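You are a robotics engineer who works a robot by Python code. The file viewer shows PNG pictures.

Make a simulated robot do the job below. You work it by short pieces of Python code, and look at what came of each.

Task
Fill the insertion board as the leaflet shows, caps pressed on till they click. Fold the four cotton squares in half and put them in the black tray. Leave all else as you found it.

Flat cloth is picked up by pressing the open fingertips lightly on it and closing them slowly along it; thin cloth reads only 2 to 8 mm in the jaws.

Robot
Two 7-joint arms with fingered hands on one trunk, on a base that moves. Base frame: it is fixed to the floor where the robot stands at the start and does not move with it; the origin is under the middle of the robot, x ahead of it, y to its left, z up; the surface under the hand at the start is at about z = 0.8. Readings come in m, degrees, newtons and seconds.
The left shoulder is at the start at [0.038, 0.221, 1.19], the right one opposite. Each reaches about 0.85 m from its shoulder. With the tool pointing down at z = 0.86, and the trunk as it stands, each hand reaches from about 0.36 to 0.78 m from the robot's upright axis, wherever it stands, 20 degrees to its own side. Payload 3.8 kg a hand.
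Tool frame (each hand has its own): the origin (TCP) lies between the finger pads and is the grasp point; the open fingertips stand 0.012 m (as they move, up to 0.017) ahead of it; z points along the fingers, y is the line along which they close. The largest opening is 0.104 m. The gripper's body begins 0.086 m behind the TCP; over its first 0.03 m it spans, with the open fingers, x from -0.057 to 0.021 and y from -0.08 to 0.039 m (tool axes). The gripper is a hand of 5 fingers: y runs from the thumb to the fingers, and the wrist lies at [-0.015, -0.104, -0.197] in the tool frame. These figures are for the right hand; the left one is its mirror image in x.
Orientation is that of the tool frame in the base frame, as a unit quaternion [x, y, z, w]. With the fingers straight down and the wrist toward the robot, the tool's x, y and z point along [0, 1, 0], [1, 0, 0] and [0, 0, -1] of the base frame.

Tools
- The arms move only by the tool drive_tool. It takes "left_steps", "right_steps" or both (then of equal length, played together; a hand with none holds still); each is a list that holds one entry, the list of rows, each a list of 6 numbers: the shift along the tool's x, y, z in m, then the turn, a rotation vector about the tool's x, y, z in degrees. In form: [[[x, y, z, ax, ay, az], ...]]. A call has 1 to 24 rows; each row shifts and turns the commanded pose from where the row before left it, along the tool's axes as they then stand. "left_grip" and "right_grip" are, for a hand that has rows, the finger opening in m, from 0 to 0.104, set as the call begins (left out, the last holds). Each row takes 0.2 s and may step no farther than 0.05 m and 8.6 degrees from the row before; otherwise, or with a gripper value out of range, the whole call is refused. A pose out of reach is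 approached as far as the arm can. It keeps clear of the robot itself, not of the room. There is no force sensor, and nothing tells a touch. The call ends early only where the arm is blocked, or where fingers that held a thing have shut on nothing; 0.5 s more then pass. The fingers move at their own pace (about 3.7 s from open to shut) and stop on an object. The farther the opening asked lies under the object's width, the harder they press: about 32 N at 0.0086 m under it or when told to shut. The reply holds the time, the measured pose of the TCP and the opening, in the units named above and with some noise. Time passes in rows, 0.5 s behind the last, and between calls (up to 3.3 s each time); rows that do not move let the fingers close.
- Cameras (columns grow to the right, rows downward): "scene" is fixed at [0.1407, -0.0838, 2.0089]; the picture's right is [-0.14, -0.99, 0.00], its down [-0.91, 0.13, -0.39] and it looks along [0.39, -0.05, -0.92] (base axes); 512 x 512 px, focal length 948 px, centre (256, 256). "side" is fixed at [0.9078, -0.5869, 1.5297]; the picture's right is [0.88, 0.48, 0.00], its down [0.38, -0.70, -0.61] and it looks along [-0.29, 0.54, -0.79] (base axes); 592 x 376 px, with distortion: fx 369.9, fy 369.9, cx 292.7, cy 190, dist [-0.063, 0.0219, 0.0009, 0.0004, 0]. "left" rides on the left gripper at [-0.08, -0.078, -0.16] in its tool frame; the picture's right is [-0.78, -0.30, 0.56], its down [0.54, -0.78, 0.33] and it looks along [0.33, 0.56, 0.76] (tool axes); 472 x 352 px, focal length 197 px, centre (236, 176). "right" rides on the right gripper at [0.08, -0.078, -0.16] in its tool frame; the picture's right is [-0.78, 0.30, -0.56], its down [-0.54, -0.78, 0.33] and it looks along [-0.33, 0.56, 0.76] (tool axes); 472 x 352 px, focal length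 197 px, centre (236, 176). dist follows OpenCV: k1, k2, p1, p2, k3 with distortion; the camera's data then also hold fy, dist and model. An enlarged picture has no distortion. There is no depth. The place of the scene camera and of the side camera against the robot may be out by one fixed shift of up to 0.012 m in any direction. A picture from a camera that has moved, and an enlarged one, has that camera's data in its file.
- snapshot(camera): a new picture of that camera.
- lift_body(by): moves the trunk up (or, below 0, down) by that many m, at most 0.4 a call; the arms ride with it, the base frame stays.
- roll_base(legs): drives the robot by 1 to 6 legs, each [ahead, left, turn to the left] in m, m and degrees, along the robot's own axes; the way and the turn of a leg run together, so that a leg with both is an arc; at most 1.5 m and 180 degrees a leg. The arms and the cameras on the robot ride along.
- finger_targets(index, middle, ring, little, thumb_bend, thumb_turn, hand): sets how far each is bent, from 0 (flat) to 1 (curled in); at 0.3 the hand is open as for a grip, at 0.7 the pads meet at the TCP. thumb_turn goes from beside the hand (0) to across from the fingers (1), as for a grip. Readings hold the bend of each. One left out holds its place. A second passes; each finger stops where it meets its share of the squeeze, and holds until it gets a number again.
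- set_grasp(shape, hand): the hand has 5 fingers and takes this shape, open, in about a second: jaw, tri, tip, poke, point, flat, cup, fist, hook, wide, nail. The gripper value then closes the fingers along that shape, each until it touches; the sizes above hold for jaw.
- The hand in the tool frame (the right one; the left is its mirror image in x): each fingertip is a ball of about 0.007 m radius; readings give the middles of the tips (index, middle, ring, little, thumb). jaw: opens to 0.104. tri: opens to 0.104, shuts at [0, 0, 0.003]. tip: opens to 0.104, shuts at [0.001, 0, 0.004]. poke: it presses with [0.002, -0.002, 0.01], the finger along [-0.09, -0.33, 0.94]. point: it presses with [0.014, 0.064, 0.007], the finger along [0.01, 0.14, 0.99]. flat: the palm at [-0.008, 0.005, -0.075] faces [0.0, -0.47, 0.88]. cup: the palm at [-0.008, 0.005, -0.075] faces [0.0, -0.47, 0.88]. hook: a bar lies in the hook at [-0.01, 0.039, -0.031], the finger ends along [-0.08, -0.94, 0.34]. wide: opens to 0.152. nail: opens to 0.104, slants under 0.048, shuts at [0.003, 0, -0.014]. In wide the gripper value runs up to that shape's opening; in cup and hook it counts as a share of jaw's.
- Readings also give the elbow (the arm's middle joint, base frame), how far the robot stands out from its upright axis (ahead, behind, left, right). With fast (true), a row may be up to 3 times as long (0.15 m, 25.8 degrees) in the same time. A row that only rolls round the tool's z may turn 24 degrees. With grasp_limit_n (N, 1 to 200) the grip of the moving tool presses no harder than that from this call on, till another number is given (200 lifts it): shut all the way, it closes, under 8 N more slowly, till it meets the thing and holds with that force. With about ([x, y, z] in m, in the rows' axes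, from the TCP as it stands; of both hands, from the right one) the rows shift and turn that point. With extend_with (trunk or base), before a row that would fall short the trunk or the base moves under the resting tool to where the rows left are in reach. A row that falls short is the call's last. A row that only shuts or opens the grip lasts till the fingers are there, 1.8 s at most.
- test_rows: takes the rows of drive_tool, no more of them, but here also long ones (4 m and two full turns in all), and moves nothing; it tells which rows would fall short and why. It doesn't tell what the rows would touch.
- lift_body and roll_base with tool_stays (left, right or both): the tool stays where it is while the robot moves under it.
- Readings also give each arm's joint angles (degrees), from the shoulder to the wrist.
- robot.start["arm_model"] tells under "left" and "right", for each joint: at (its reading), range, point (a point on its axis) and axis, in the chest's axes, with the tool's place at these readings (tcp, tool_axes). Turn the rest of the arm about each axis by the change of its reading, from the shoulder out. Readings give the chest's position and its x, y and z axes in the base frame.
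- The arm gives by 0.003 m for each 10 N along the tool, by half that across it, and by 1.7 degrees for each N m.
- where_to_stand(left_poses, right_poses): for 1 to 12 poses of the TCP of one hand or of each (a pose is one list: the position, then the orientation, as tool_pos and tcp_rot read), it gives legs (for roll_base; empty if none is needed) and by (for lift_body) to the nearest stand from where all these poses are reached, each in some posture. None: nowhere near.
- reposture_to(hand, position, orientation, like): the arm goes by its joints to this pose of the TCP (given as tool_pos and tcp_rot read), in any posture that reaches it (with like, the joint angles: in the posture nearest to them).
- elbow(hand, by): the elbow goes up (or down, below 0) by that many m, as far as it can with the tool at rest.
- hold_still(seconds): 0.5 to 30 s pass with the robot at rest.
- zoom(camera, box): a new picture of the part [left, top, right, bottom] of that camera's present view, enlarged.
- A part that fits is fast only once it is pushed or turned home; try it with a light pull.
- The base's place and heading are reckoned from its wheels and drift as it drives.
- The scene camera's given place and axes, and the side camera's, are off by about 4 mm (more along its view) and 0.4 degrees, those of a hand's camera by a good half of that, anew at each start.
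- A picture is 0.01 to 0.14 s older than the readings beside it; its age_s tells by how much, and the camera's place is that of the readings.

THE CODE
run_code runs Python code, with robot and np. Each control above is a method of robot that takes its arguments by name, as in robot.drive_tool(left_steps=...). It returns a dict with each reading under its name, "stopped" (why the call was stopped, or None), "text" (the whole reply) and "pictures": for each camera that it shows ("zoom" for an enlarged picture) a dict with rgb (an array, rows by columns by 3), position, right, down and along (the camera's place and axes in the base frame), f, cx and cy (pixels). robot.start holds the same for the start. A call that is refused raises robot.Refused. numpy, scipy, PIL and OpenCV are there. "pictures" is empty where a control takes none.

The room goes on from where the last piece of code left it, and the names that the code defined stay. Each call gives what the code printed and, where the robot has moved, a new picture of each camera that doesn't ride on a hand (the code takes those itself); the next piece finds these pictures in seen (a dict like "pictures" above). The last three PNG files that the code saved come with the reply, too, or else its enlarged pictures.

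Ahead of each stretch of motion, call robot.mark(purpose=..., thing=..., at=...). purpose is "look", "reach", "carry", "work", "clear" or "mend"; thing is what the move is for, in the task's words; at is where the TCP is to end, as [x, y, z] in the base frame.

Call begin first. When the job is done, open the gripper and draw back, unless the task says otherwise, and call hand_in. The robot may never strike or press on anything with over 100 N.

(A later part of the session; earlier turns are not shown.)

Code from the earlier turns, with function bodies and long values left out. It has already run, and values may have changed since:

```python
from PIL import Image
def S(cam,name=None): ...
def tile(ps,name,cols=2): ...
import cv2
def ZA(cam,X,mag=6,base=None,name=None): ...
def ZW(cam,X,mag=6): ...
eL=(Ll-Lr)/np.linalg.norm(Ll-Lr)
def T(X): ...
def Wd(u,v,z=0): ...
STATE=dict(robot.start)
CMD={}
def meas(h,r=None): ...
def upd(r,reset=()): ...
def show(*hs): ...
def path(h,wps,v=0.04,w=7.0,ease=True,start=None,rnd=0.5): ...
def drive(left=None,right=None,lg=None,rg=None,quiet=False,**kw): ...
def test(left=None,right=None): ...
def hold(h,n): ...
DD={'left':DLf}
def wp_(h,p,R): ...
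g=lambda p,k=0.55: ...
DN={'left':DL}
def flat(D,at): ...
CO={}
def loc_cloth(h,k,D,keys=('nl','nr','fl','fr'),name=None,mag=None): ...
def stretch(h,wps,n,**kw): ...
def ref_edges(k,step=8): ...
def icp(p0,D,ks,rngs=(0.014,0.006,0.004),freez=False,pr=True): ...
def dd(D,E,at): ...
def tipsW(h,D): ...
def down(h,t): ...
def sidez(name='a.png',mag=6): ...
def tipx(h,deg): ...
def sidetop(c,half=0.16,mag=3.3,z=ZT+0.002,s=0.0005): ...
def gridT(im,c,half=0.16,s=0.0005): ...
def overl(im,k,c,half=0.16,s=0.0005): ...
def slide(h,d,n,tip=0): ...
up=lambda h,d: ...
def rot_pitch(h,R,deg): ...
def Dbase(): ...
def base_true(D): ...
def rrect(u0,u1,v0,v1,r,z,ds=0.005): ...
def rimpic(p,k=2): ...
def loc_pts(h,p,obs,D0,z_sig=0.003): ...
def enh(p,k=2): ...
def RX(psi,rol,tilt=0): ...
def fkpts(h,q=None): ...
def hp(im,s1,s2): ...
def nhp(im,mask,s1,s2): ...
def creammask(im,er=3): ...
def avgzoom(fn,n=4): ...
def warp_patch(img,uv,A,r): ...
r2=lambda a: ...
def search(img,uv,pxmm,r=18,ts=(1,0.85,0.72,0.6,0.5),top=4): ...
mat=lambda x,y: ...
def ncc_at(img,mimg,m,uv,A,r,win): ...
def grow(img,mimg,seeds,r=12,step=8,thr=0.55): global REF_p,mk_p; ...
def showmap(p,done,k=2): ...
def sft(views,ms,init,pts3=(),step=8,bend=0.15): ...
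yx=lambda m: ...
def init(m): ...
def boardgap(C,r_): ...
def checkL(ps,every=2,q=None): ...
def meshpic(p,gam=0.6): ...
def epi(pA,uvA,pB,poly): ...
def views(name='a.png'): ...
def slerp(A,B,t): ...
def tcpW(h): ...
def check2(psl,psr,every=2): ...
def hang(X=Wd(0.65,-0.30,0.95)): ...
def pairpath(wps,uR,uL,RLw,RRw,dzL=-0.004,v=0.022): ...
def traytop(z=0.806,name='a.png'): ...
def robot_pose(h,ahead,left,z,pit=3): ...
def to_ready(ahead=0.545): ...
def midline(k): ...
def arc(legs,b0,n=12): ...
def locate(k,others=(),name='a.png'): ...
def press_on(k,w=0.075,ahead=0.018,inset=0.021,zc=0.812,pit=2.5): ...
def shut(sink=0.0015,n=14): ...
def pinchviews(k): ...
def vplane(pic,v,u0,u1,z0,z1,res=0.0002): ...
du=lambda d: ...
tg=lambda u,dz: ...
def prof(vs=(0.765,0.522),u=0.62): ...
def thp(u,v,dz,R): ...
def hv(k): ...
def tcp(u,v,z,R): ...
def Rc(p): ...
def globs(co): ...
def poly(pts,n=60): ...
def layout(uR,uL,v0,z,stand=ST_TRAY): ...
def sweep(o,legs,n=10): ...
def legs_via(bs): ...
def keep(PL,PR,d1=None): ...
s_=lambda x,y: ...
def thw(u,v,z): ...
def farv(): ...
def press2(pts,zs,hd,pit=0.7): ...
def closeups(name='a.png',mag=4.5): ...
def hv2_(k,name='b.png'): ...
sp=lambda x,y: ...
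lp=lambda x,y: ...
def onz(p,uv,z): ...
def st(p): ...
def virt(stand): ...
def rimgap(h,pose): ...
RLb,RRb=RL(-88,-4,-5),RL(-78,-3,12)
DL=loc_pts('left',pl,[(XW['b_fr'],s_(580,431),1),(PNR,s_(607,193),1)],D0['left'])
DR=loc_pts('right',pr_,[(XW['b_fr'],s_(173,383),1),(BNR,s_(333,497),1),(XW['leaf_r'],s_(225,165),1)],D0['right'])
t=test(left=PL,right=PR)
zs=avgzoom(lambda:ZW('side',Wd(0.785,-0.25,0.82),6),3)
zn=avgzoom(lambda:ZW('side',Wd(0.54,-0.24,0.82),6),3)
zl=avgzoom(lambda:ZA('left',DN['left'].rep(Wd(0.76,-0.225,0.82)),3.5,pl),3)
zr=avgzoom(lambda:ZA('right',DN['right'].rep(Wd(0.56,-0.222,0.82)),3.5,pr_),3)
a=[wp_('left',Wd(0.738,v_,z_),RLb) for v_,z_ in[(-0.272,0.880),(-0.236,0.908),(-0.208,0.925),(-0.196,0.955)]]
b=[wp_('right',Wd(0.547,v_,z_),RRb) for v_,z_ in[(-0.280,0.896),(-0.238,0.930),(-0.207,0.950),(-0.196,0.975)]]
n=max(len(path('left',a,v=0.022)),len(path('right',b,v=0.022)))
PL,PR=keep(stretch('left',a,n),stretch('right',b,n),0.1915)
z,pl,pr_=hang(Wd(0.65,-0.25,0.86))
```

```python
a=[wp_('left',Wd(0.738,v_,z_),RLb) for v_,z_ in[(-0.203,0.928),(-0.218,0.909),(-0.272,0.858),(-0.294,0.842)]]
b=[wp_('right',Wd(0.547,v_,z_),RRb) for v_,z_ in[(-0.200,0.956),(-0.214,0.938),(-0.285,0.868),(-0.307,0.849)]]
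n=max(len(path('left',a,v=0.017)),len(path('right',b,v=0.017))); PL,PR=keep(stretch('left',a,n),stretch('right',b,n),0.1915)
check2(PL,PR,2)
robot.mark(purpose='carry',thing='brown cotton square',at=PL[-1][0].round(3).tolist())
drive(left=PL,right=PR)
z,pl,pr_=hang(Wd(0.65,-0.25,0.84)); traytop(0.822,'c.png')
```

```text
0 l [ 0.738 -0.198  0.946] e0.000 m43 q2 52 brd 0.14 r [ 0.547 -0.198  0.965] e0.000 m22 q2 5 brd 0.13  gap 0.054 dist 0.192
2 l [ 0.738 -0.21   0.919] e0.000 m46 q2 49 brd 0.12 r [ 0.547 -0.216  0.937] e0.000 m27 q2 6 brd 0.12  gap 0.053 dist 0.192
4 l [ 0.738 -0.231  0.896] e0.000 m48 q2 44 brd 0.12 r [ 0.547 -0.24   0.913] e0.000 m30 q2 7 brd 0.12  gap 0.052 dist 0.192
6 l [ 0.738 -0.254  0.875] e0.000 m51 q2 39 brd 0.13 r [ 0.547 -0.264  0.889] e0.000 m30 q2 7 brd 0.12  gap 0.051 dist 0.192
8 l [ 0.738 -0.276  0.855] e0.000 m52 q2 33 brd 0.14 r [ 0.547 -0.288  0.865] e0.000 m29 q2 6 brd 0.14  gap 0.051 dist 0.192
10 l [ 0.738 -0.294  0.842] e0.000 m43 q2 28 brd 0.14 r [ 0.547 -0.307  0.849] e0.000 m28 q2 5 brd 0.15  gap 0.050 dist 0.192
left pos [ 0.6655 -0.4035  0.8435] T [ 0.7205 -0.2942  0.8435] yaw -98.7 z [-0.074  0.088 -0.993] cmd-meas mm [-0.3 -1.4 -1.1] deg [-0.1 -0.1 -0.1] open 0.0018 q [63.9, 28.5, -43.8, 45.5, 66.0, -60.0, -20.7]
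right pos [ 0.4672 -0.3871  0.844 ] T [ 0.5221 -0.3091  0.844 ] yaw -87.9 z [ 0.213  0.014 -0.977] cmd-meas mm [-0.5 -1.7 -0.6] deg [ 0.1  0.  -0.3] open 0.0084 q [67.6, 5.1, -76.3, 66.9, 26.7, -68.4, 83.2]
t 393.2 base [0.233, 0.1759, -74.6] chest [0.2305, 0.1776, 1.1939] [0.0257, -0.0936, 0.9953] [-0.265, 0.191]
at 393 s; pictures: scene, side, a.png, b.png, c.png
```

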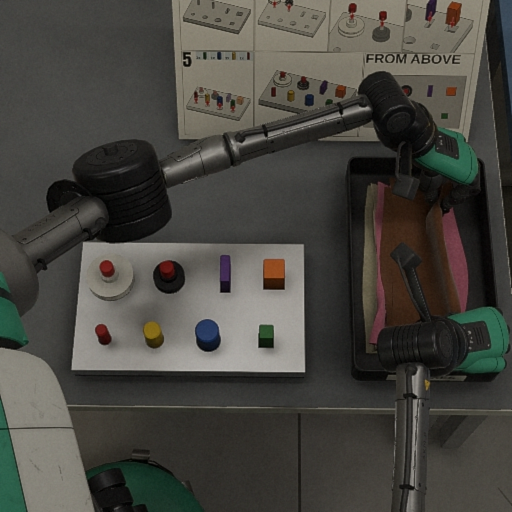

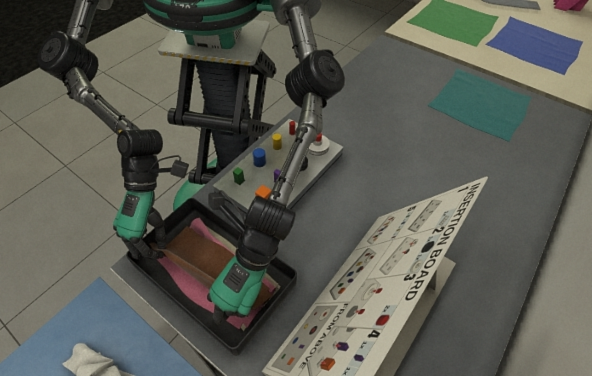

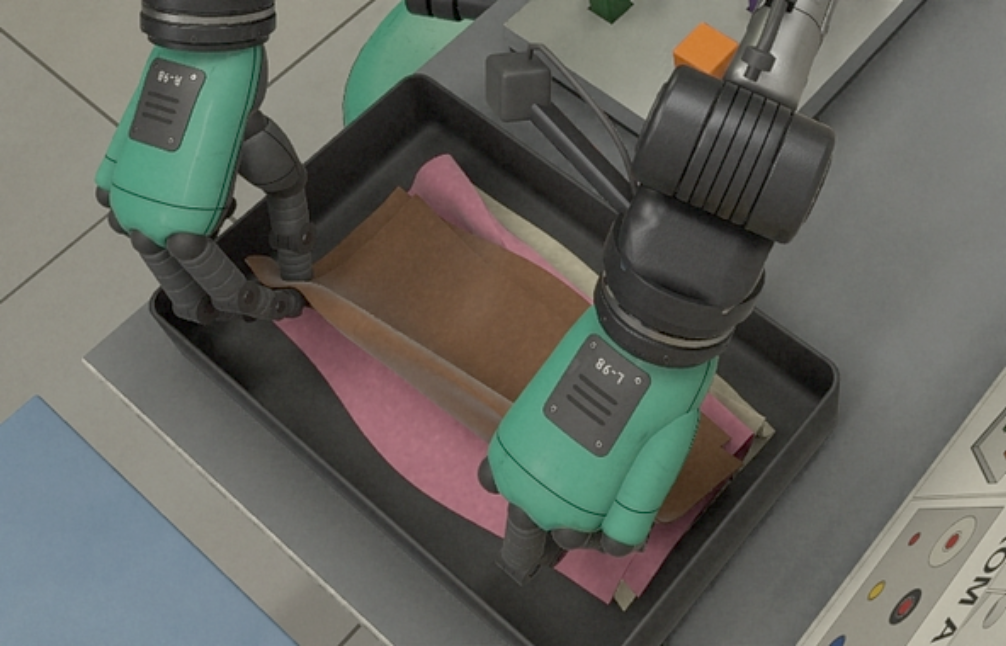

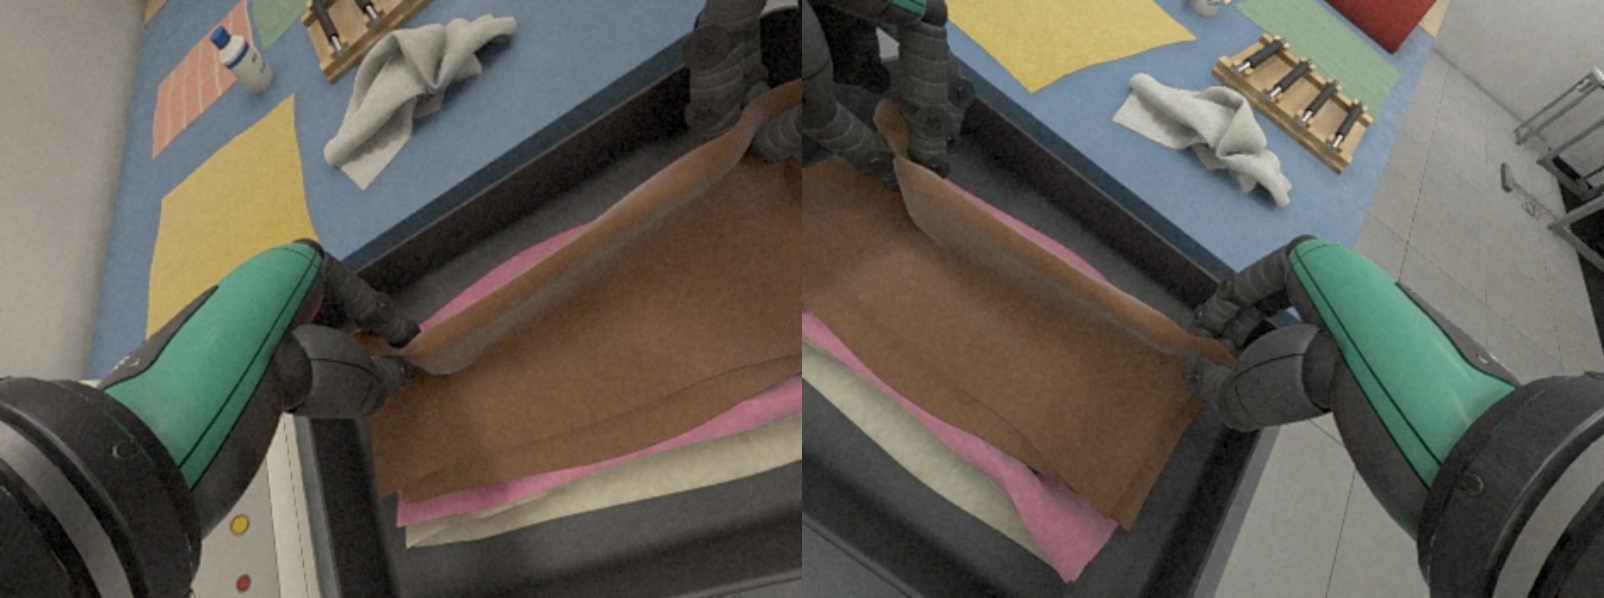

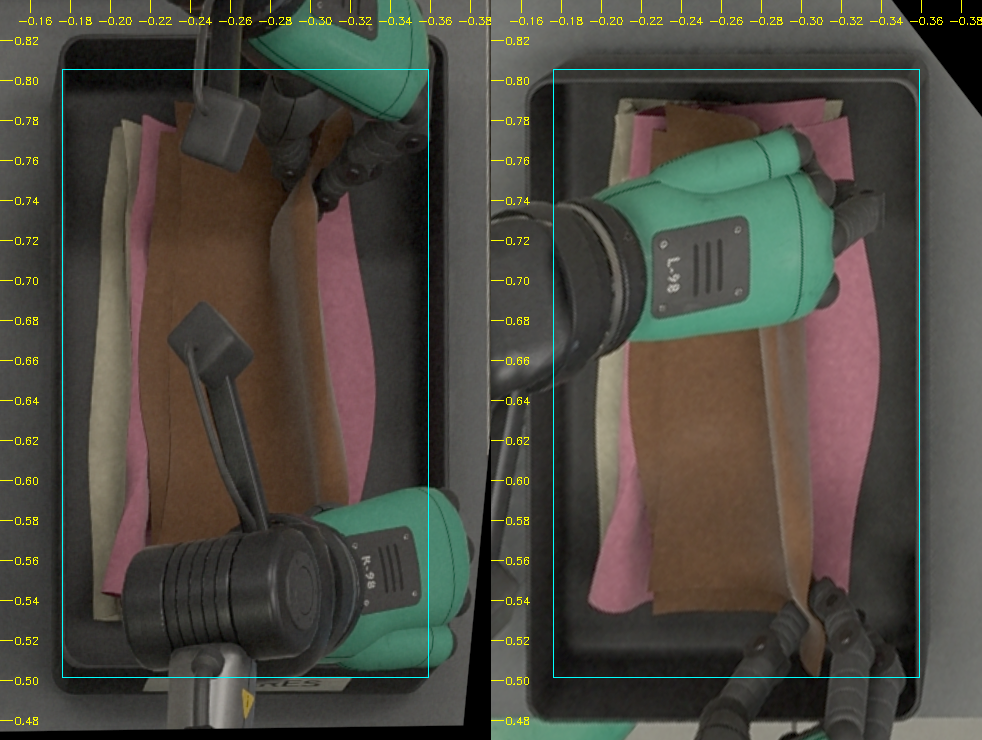

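```python
robot.mark(purpose='clear',thing='brown cotton square',at=CMD['left'][0].round(3).tolist())
drive(left=hold('left',1),right=hold('right',1),lg=0.022,rg=0.024,grasp_limit_n=32)
print(STATE['left_fingertips'],STATE['right_fingertips'], rimgap('left',CMD['left']),rimgap('right',CMD['right']))
z,pl,pr_=hang(Wd(0.65,-0.27,0.84)); traytop(0.822,'c.png')
```

```text
left pos [ 0.6659 -0.4033  0.8433] T [ 0.7209 -0.294   0.8433] yaw -98.6 z [-0.074  0.087 -0.993] cmd-meas mm [-0.7 -1.6 -0.9] deg [-0.1 -0.1 -0.2] open 0.0234 q [63.8, 28.6, -43.8, 45.7, 66.0, -59.9, -20.6]
right pos [ 0.4669 -0.3873  0.8441] T [ 0.5218 -0.3093  0.8441] yaw -88.0 z [ 0.213  0.014 -0.977] cmd-meas mm [-0.2 -1.5 -0.7] deg [ 0.1  0.  -0.2] open 0.0243 q [67.6, 5.2, -76.3, 66.9, 26.6, -68.4, 83.3]
t 394.4 base [0.233, 0.1759, -74.6] chest [0.2305, 0.1775, 1.1938] [0.0257, -0.0937, 0.9953] [-0.265, 0.191]
[[-0.0096, 0.0177, 0.0039], [0.0087, 0.0182, 0.0022], [0.025, -0.0071, -0.0562], [0.0362, -0.0082, -0.0617], [-0.0006, -0.019, 0.0025]] [[0.0082, 0.0195, 0.004], [-0.0087, 0.0194, 0.0037], [-0.0249, -0.0064, -0.0558], [-0.0371, -0.0084, -0.0617], [0.0001, -0.0211, 0.0032]] 0.012 0.016
at 394 s; pictures: scene, side, a.png, b.png, c.png
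```

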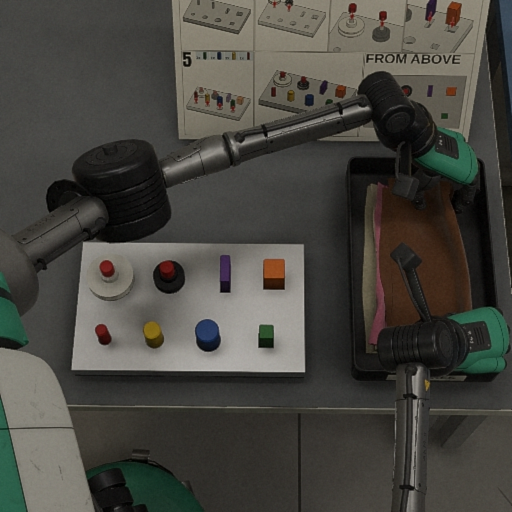

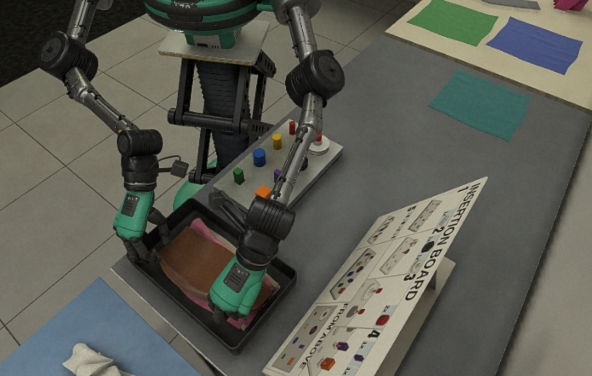

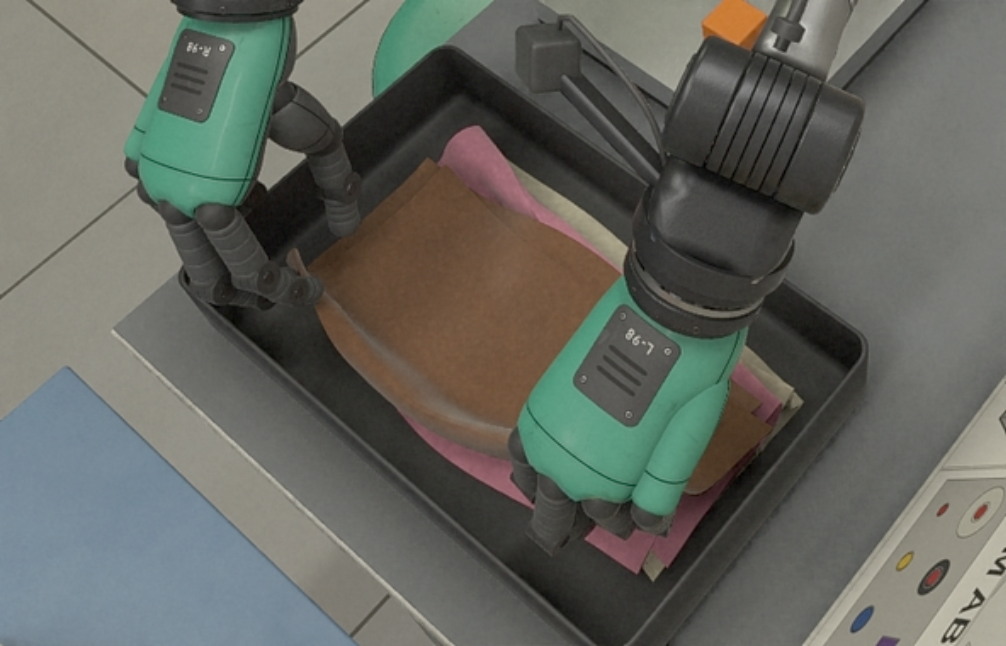

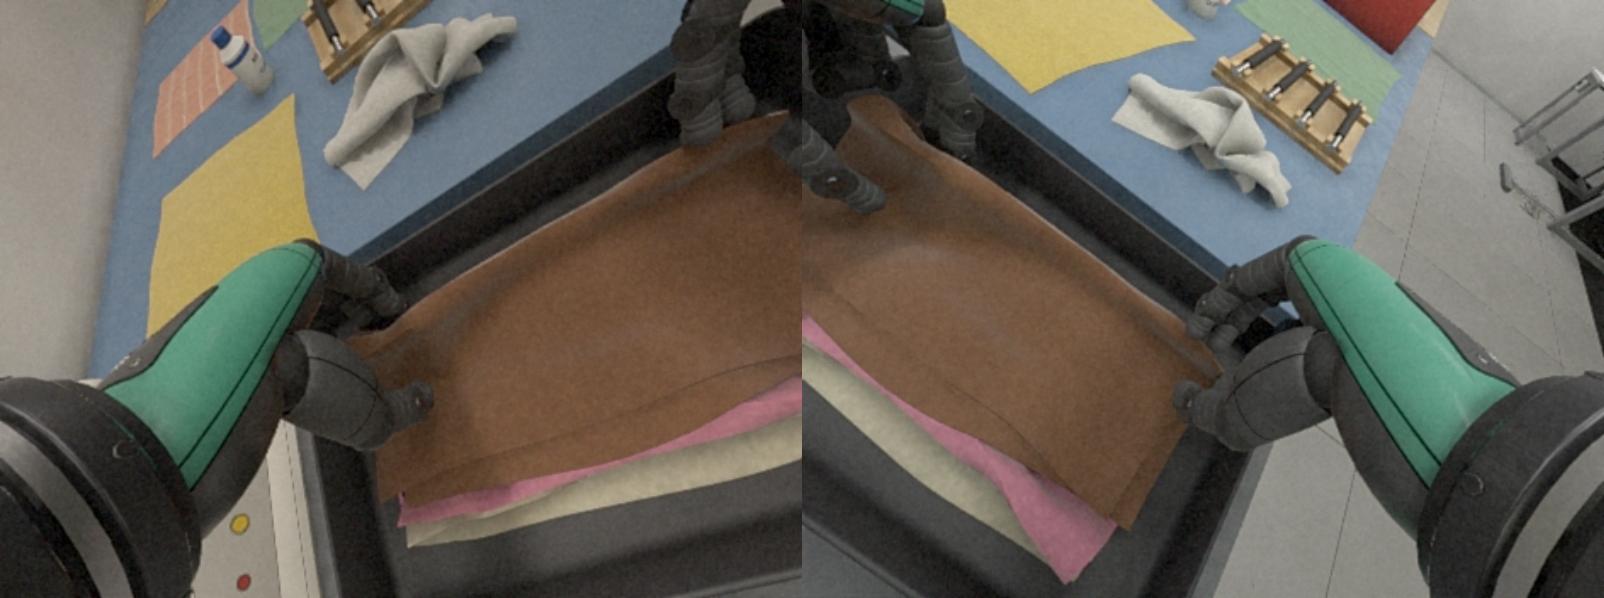

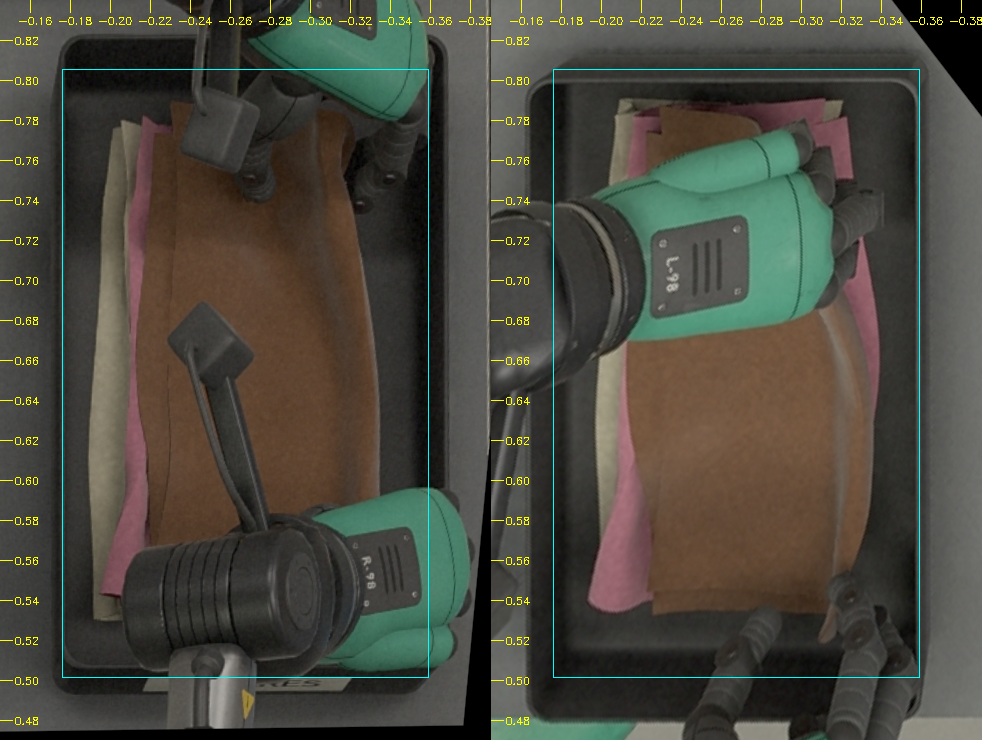

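```python
P={h:[(CMD[h][0]+[0,0,dz]+DN[h].R.T@eL*dv,CMD[h][1]) for dz,dv in((0.008,-0.004),(0.024,-0.016),(0.048,-0.026),(0.07,-0.03))] for h in('left','right')}
print([[rimgap(h,x) for x in P[h]] for h in P]); t=test(left=P['left'],right=P['right'])
robot.mark(purpose='clear',thing='brown cotton square',at=P['left'][-1][0].round(3).tolist())
drive(left=P['left'],right=P['right'])
z,pl,pr_=hang(Wd(0.65,-0.27,0.84)); traytop(0.82,'c.png')
```

```text
[[0.018, 0.033, 0.059, 0.081], [0.023, 0.039, 0.064, 0.086]]
every row is in reach
left fingertips at the last pose, as now bent (base frame): [[0.648, -0.449, 0.909], [0.666, -0.452, 0.908], [0.69, -0.435, 0.967], [0.701, -0.436, 0.972], [0.663, -0.414, 0.912]]
right fingertips at the last pose, as now bent (base frame): [[0.471, -0.436, 0.912], [0.454, -0.436, 0.908], [0.425, -0.412, 0.964], [0.412, -0.411, 0.967], [0.461, -0.396, 0.912]]
left pos [ 0.6608 -0.4326  0.9134] T [ 0.7204 -0.3237  0.9134] yaw -98.6 z [-0.074  0.085 -0.994] cmd-meas mm [-1.  -1.8 -1. ] deg [-0.  -0.1 -0.2] open 0.0231 q [73.9, 23.8, -43.8, 37.7, 64.7, -65.4, -21.0]
right pos [ 0.4609 -0.4173  0.9144] T [ 0.5206 -0.3399  0.9144] yaw -88.1 z [ 0.213  0.013 -0.977] cmd-meas mm [ 0.3 -1.  -1. ] deg [ 0.1  0.  -0. ] open 0.0243 q [74.2, 5.9, -72.5, 66.2, 32.9, -72.1, 77.5]
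t 395.6 base [0.233, 0.1759, -74.6] chest [0.2303, 0.1779, 1.194] [0.0255, -0.0933, 0.9953] [-0.265, 0.191]
at 396 s; pictures: scene, side, a.png, b.png, c.png
```

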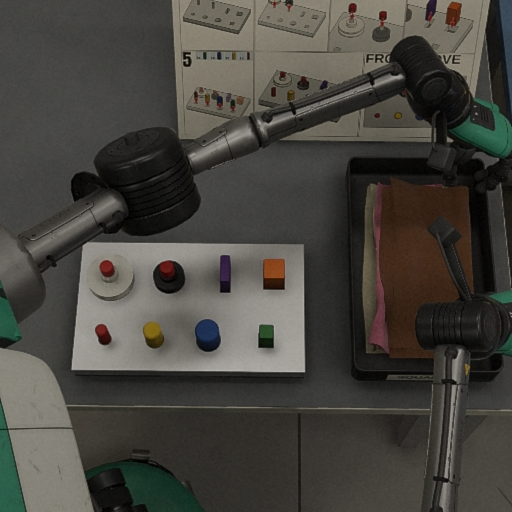

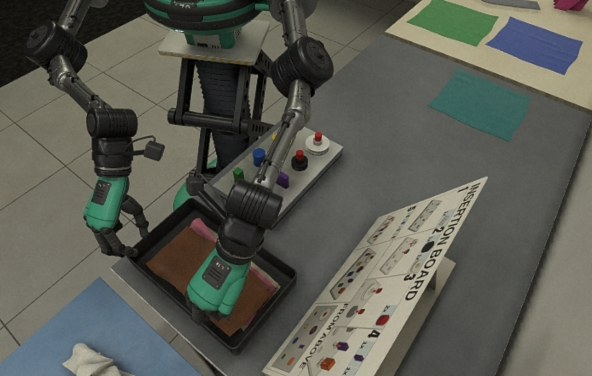

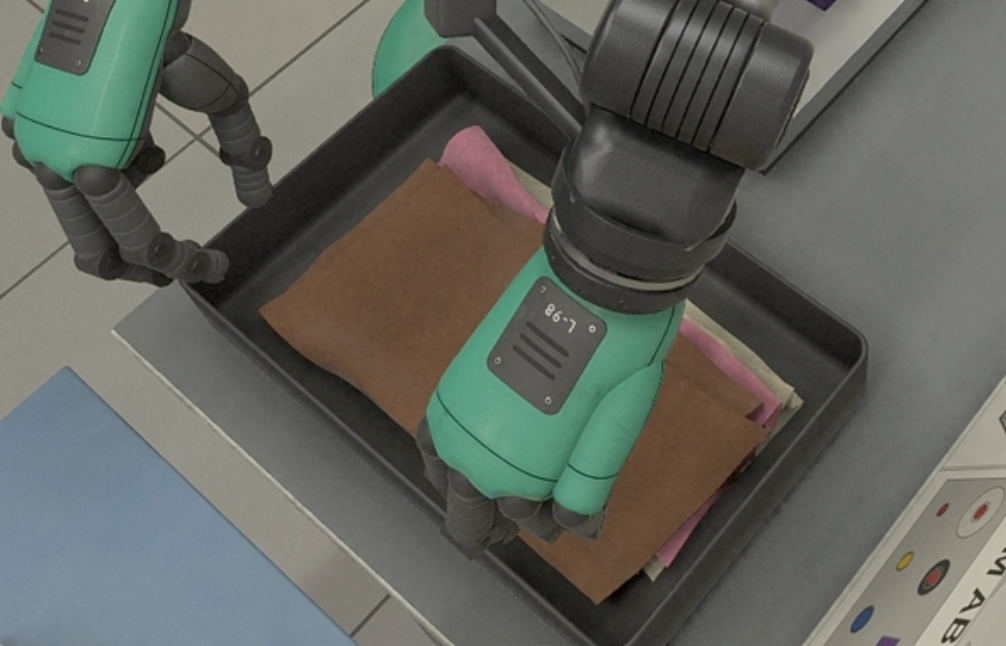

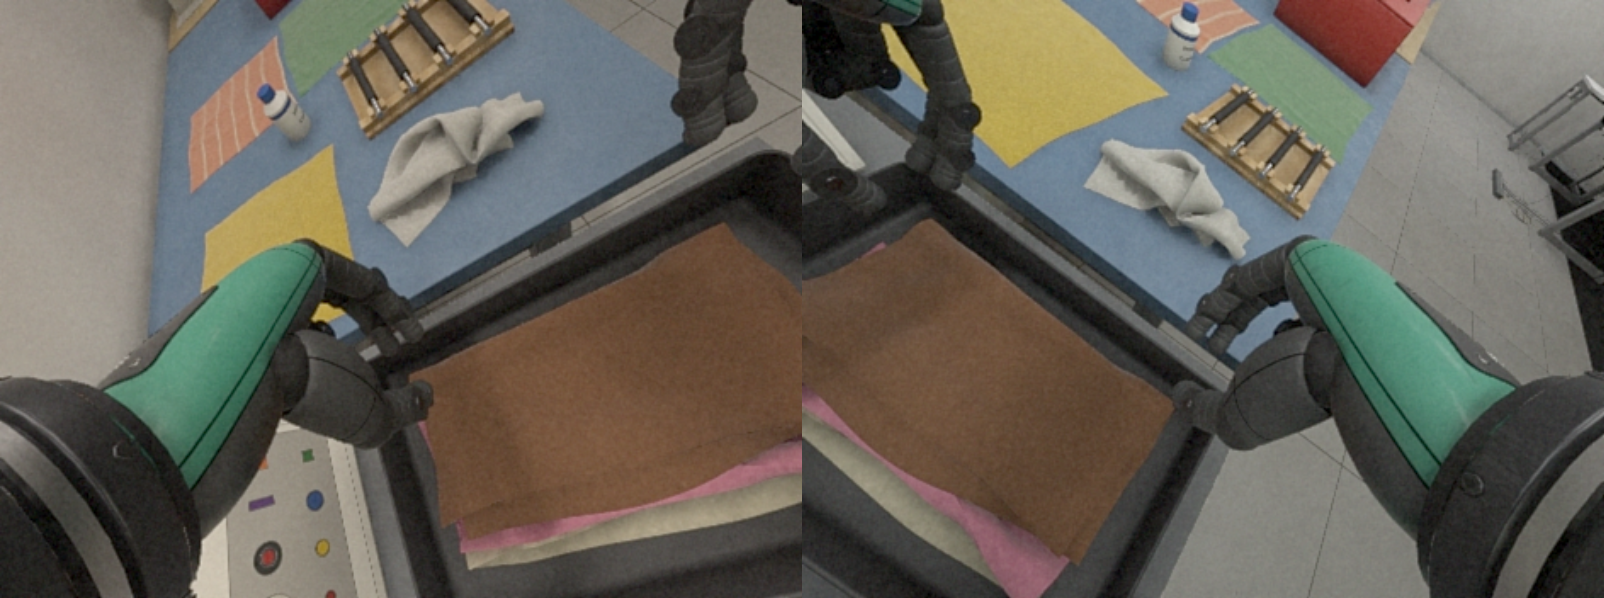

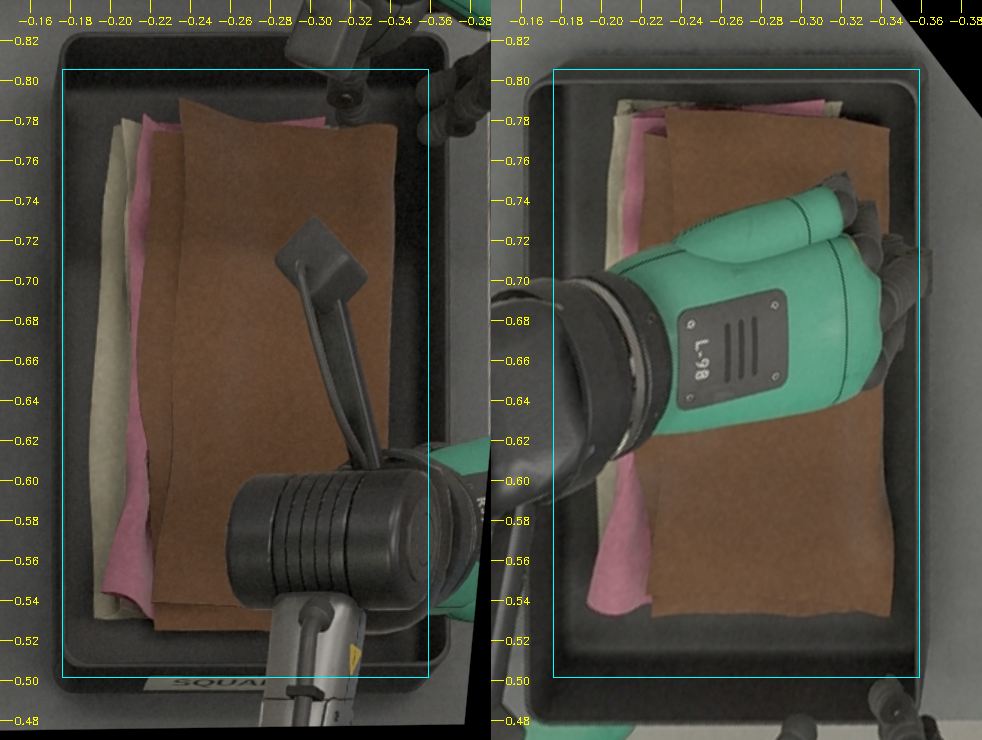

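```python
Wq={h:[robot_pose(h,0.62,s*0.106,0.94,pit=1)] for h,s in(('left',1),('right',-1))}
n=max(len(path(h,Wq[h])) for h in Wq); PL,PR=stretch('left',Wq['left'],n),stretch('right',Wq['right'],n)
check2(PL,PR,3)
robot.mark(purpose='clear',thing='brown cotton square',at=PL[-1][0].round(3).tolist())
drive(left=PL,right=PR,lg=0.070,rg=0.070)
traytop(0.82,'c.png'); Image.fromarray(cv2.resize(g(ZW('side',Wd(0.66,-0.265,0.82),3.2),0.6),None,fx=2,fy=2)).save('a.png')
print(midline('teal'),CO['teal'][1])
LEG=legs_via([(0.18,0.41,-33),(0.226,0.632,1.0)]); print(LEG,arc(LEG,base_true(Dbase())))
sweep({h:(DN[h].W(meas(h)[0]),None) for h in('left','right')},LEG,4)
```

```text
0 l [ 0.718 -0.323  0.915] e0.000 m47 q2 27 brd 0.17 r [ 0.528 -0.344  0.921] e0.000 m32 q2 9 brd 0.21  gap 0.045 dist 0.192
3 l [ 0.621 -0.316  0.931] e0.000 m45 q2 32 brd 0.14 r [ 0.435 -0.381  0.933] e0.000 m44 q2 27 brd 0.27  gap 0.021 dist 0.197
5 l [ 0.573 -0.313  0.938] e0.000 m39 q2 29 brd 0.13 r [ 0.39  -0.398  0.938] e0.000 m46 q2 34 brd 0.30  gap 0.014 dist 0.203
left pos [ 0.4998 -0.3926  0.9384] T [ 0.5551 -0.3094  0.9384] yaw -74.7 z [-0.059 -0.04  -0.997] cmd-meas mm [ 0.  -1.1  0.1] deg [0.3 0.2 0.1] open 0.0726 q [61.9, 30.4, -53.4, 89.5, 35.5, -75.7, 46.6]
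right pos [ 0.2956 -0.4489  0.9338] T [ 0.3623 -0.397   0.9338] yaw -74.8 z [ 0.067 -0.005 -0.998] cmd-meas mm [-0.1 -1.1 -1. ] deg [0.3 0.2 0.1] open 0.072 q [73.8, 34.5, -70.8, 88.7, 43.5, -69.2, 55.4]
t 397.3 base [0.233, 0.1759, -74.6] chest [0.2305, 0.1774, 1.194] [0.0257, -0.0937, 0.9953] [-0.265, 0.191]
(array([0.8994, 0.6439]), array([-0.0172,  0.9999]), array([0.9999, 0.0172]), np.float64(0.1221518165189145), np.float64(-0.1308464995630955), array([0.0011, 0.0035, 0.006 , 0.0068, 0.0063, 0.0046, 0.0019])) {'nl': array([0.7725, 0.7665]), 'nr': array([0.7765, 0.521 ]), 'fl': array([1.022, 0.768]), 'fr': array([1.0265, 0.52  ])}
[[-0.1783270422799544, 0.11562203872457615, 31.12951311427257], [-0.017225078180960064, 0.2294309320742112, 34.0]] (array([0.226, 0.632, 1.   ]), 'knee gap 0.054')
[  0.214   0.255 -56.347] [array([ 0.642, -0.205]), array([ 0.472, -0.314])]
[  0.21    0.308 -48.565] [array([ 0.697, -0.09 ]), array([ 0.543, -0.221])]
[  0.198   0.36  -40.782] [array([0.735, 0.032]), array([ 0.6  , -0.119])]
[  0.18   0.41 -33.  ] [array([0.756, 0.157]), array([ 0.643, -0.011])]
[  0.204   0.463 -24.5  ] [array([0.811, 0.298]), array([0.724, 0.115])]
[  0.22    0.518 -16.   ] [array([0.844, 0.444]), array([0.785, 0.251])]
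[ 0.227  0.575 -7.5  ] [array([0.856, 0.595]), array([0.826, 0.394])]
[0.226 0.632 1.   ] [array([0.845, 0.745]), array([0.845, 0.542])]
at 397 s; pictures: scene, side, c.png, a.png
```

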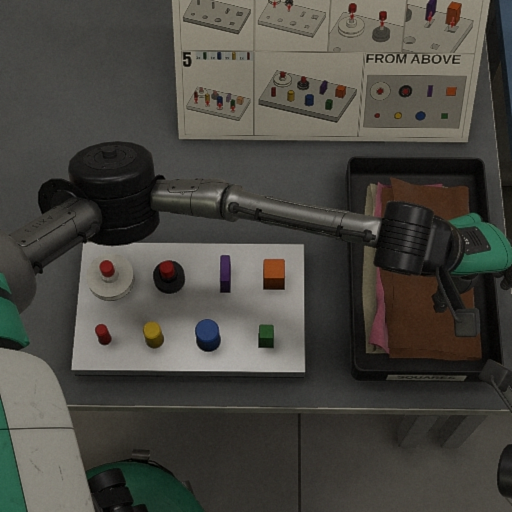

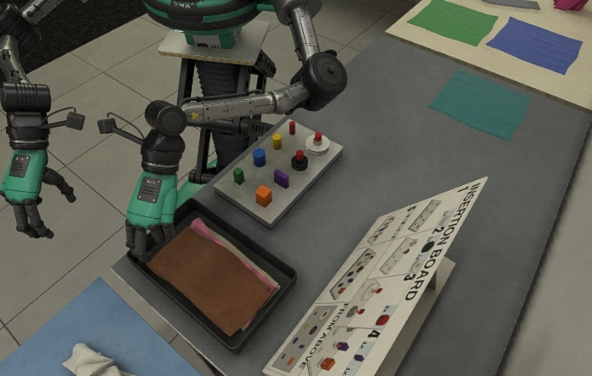

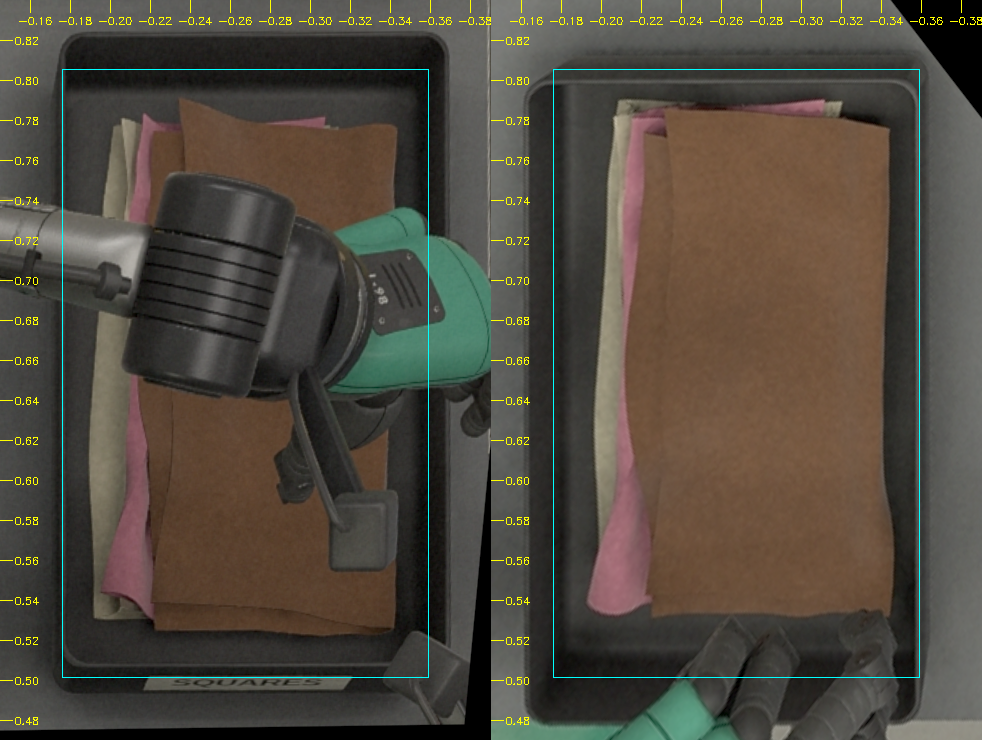

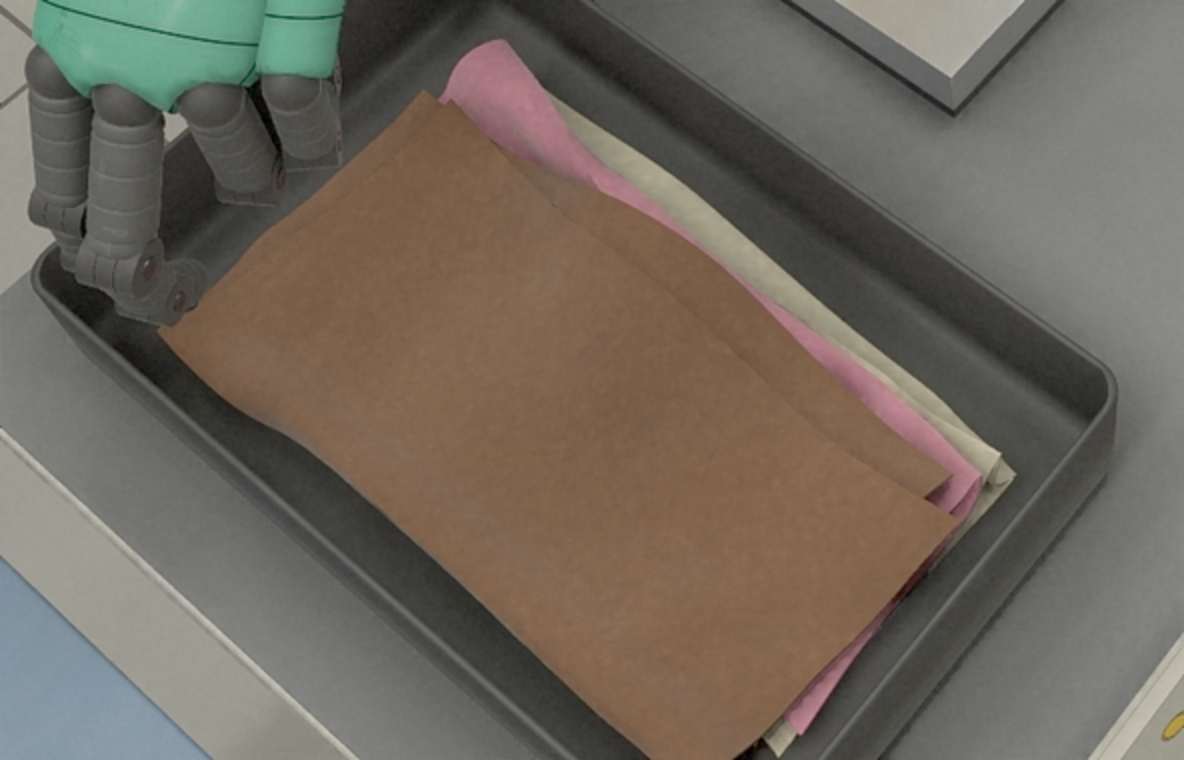

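```python
robot.mark(purpose='reach',thing='teal cotton square',at=[float(x) for x in Wd(0.90,0.64,0.81)])
r=upd(robot.roll_base(legs=LEG),reset=('left','right')); print(r['stopped'],STATE['robot x, y, heading'])
for h in('left','right'): DD[h]=DN[h]=flat(DN[h],meas(h)[0])
print(base_true(Dbase()))
locate('teal')
print(base_true(Dbase()))
```

```text
None [0.3266, 0.5987, -8.8]
[0.2262 0.6351 1.6705]
icp n 214 med res mm 0.40 bias -0.1 shift mm [ 12.8 -17.5   1.3] deg -1.40
   TCP true [0.8513 0.7419 0.9382] zoff -0.0004
icp n 210 med res mm 0.35 bias -0.0 shift mm [  3.1 -13.4  -1.7] deg -1.12
   TCP true [0.8537 0.5406 0.9374] zoff 0.0037
[0.2339 0.6334 0.4139]
at 401 s; pictures: scene, side, a.png
```

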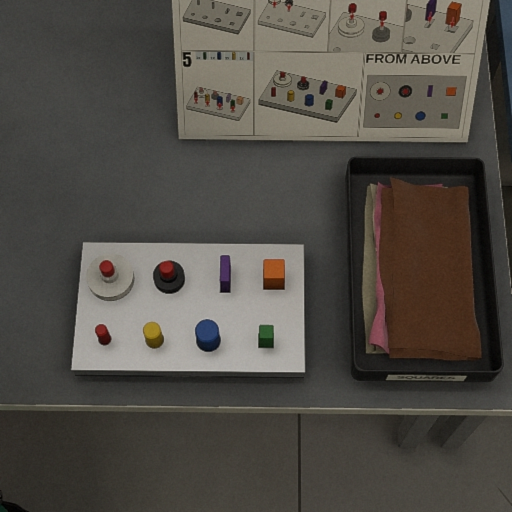

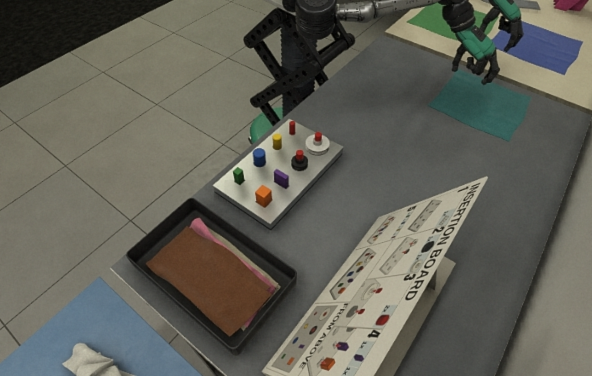

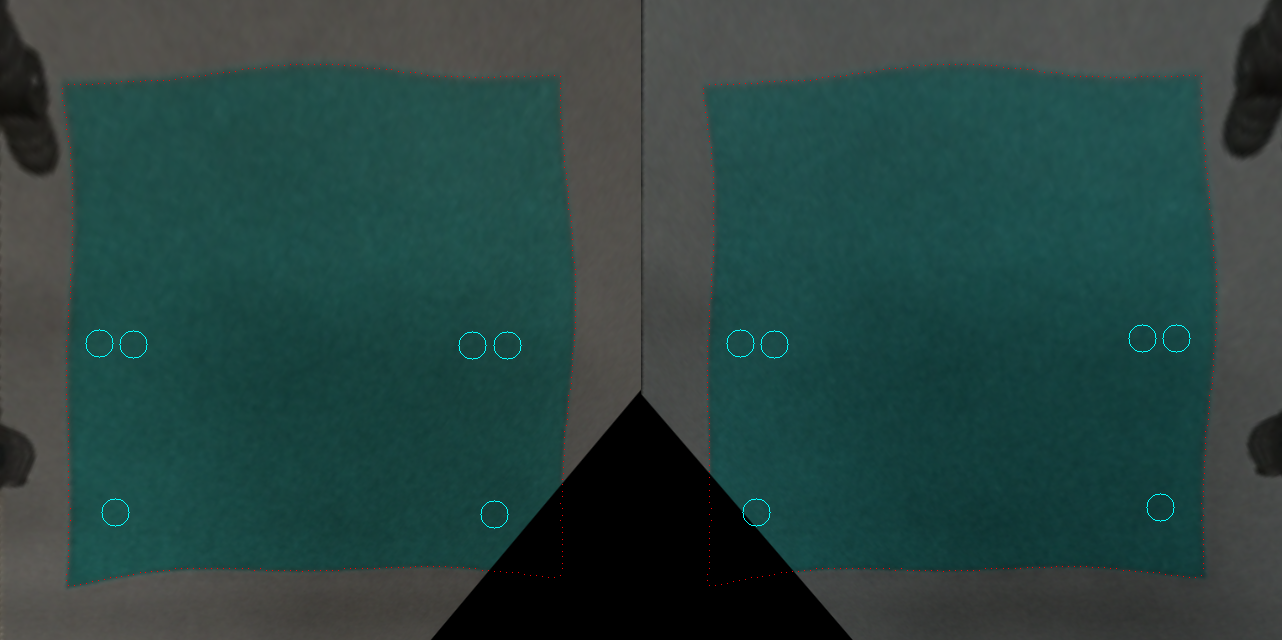

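```python
for h in('left','right'): DD[h]=DN[h]=flat(DN[h],meas(h)[0])
c0,e,n,aL,aR,off=midline('teal'); print(c0,e,n,aL,aR,off.round(4))
mo=off.mean()
pts={'left':tuple(c0+e*(aL-0.024)+n*(np.mean(off[-3:])+0.002)),'right':tuple(c0+e*(aR+0.024)+n*(np.mean(off[:3])+0.002))}; print(pts)
PL,PR=press2(pts,{'left':0.8135,'right':0.807},hd=0.8); print(len(PL),len(PR))
show('left','right'); print(STATE['left_fingertips'],STATE['right_fingertips'])
```

```text
[0.8994 0.6439] [-0.0172  0.9999] [0.9999 0.0172] 0.1221518165189145 -0.1308464995630955 [0.0011 0.0035 0.006  0.0068 0.0063 0.0046 0.0019]
{'left': (np.float64(0.9039170087279673), np.float64(0.7421196056039716)), 'right': (np.float64(0.906762775895845), np.float64(0.5371398992983636))}
8 8
left pos [0.9542 0.6127 0.9386] T [0.8464 0.7547 0.9386] yaw -8.8 z [ 0.009 -0.072 -0.997] cmd-meas mm [0. 0. 0.] deg [0. 0. 0.] open 0.0726 q [62.0, 30.4, -53.3, 89.3, 35.6, -75.6, 46.4]
right pos [0.9222 0.4022 0.9337] T [0.8478 0.5417 0.9337] yaw -8.9 z [ 0.033  0.057 -0.998] cmd-meas mm [0. 0. 0.] deg [0. 0. 0.] open 0.072 q [73.8, 34.4, -70.9, 88.5, 43.5, -69.2, 55.4]
t 401.2 base [0.3266, 0.5987, -8.8] chest [0.3236, 0.5988, 1.1939] [0.096, -0.0136, 0.9953] [-0.266, 0.191]
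[[-0.0087, 0.0414, 0.0039], [0.0084, 0.0419, 0.004], [0.025, -0.0071, -0.0562], [0.0362, -0.0082, -0.0617], [0.0007, -0.0428, 0.0024]] [[0.0083, 0.0422, 0.0037], [-0.0092, 0.0418, 0.0041], [-0.0249, -0.0064, -0.0558], [-0.0371, -0.0084, -0.0617], [-0.0002, -0.0426, 0.0031]]
at 401 s; pictures: none, as the robot has not moved
```

```python
pts={'left':(0.902,0.742),'right':(0.905,0.537)}
PL,PR=press2(pts,{'left':0.8120,'right':0.8060},hd=0.8)
t=test(PL,PR); check2(PL,PR,4)
if 'short' not in t.lower() or 'no row' in t.lower() or 'all' in t.lower():
    robot.mark(purpose='reach',thing='teal cotton square',at=[float(x) for x in PR[-1][0]])
    drive(left=PL,right=PR)
    for h in('left','right'): print(h,[T(x).round(4) for x in tipsW(h,DN[h])[[0,1,4]]])
    pinchviews('teal')
```

```text
every row is in reach
left fingertips at the last pose, as now bent (base frame): [[1.044, 0.589, 0.809], [1.047, 0.607, 0.808], [1.0, 0.634, 0.866], [1.001, 0.645, 0.871], [0.962, 0.61, 0.809]]
right fingertips at the last pose, as now bent (base frame): [[1.015, 0.392, 0.803], [1.012, 0.375, 0.802], [0.96, 0.363, 0.86], [0.957, 0.351, 0.866], [0.929, 0.397, 0.803]]
0 l [0.86  0.742 0.926] e0.000 m41 q2 29 brd 0.53 r [0.862 0.54  0.925] e0.000 m48 q2 33 brd 0.20  gap 0.013 dist 0.202
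4 l [0.902 0.742 0.839] e0.000 m44 q2 21 brd 0.51 r [0.905 0.537 0.837] e0.000 m47 q2 24 brd 0.20  gap 0.016 dist 0.205
7 l [0.902 0.742 0.812] e0.000 m43 q2 20 brd 0.50 r [0.905 0.537 0.81 ] e0.000 m45 q2 22 brd 0.20  gap 0.016 dist 0.205
left pos [1.0039 0.6028 0.8138] T [0.897  0.7527 0.8138] yaw -8.4 z [ 0.009 -0.071 -0.997] cmd-meas mm [ 0.4  2.  -1.8] deg [0.  0.4 0.2] open 0.0726 q [58.5, 19.5, -56.2, 62.4, 30.3, -55.8, 40.9]
right pos [0.9712 0.389  0.8069] T [0.8982 0.5364 0.8069] yaw -8.7 z [ 0.021  0.058 -0.998] cmd-meas mm [ 1.   1.3 -0.9] deg [0.  0.  0.1] open 0.0723 q [67.6, 22.1, -74.5, 60.4, 40.4, -50.5, 48.6]
t 403.2 base [0.3266, 0.5984, -8.8] chest [0.3226, 0.5973, 1.1938] [0.0952, -0.0148, 0.9953] [-0.266, 0.191]
left [array([0.9435, 0.7314, 0.8109]), array([0.9447, 0.749 , 0.8107]), array([0.8592, 0.74  , 0.8101])]
right [array([0.9463, 0.5446, 0.8079]), array([0.9462, 0.5272, 0.8064]), array([0.8617, 0.5351, 0.8069])]
at 403 s; pictures: scene, side, b.png, a.png
```

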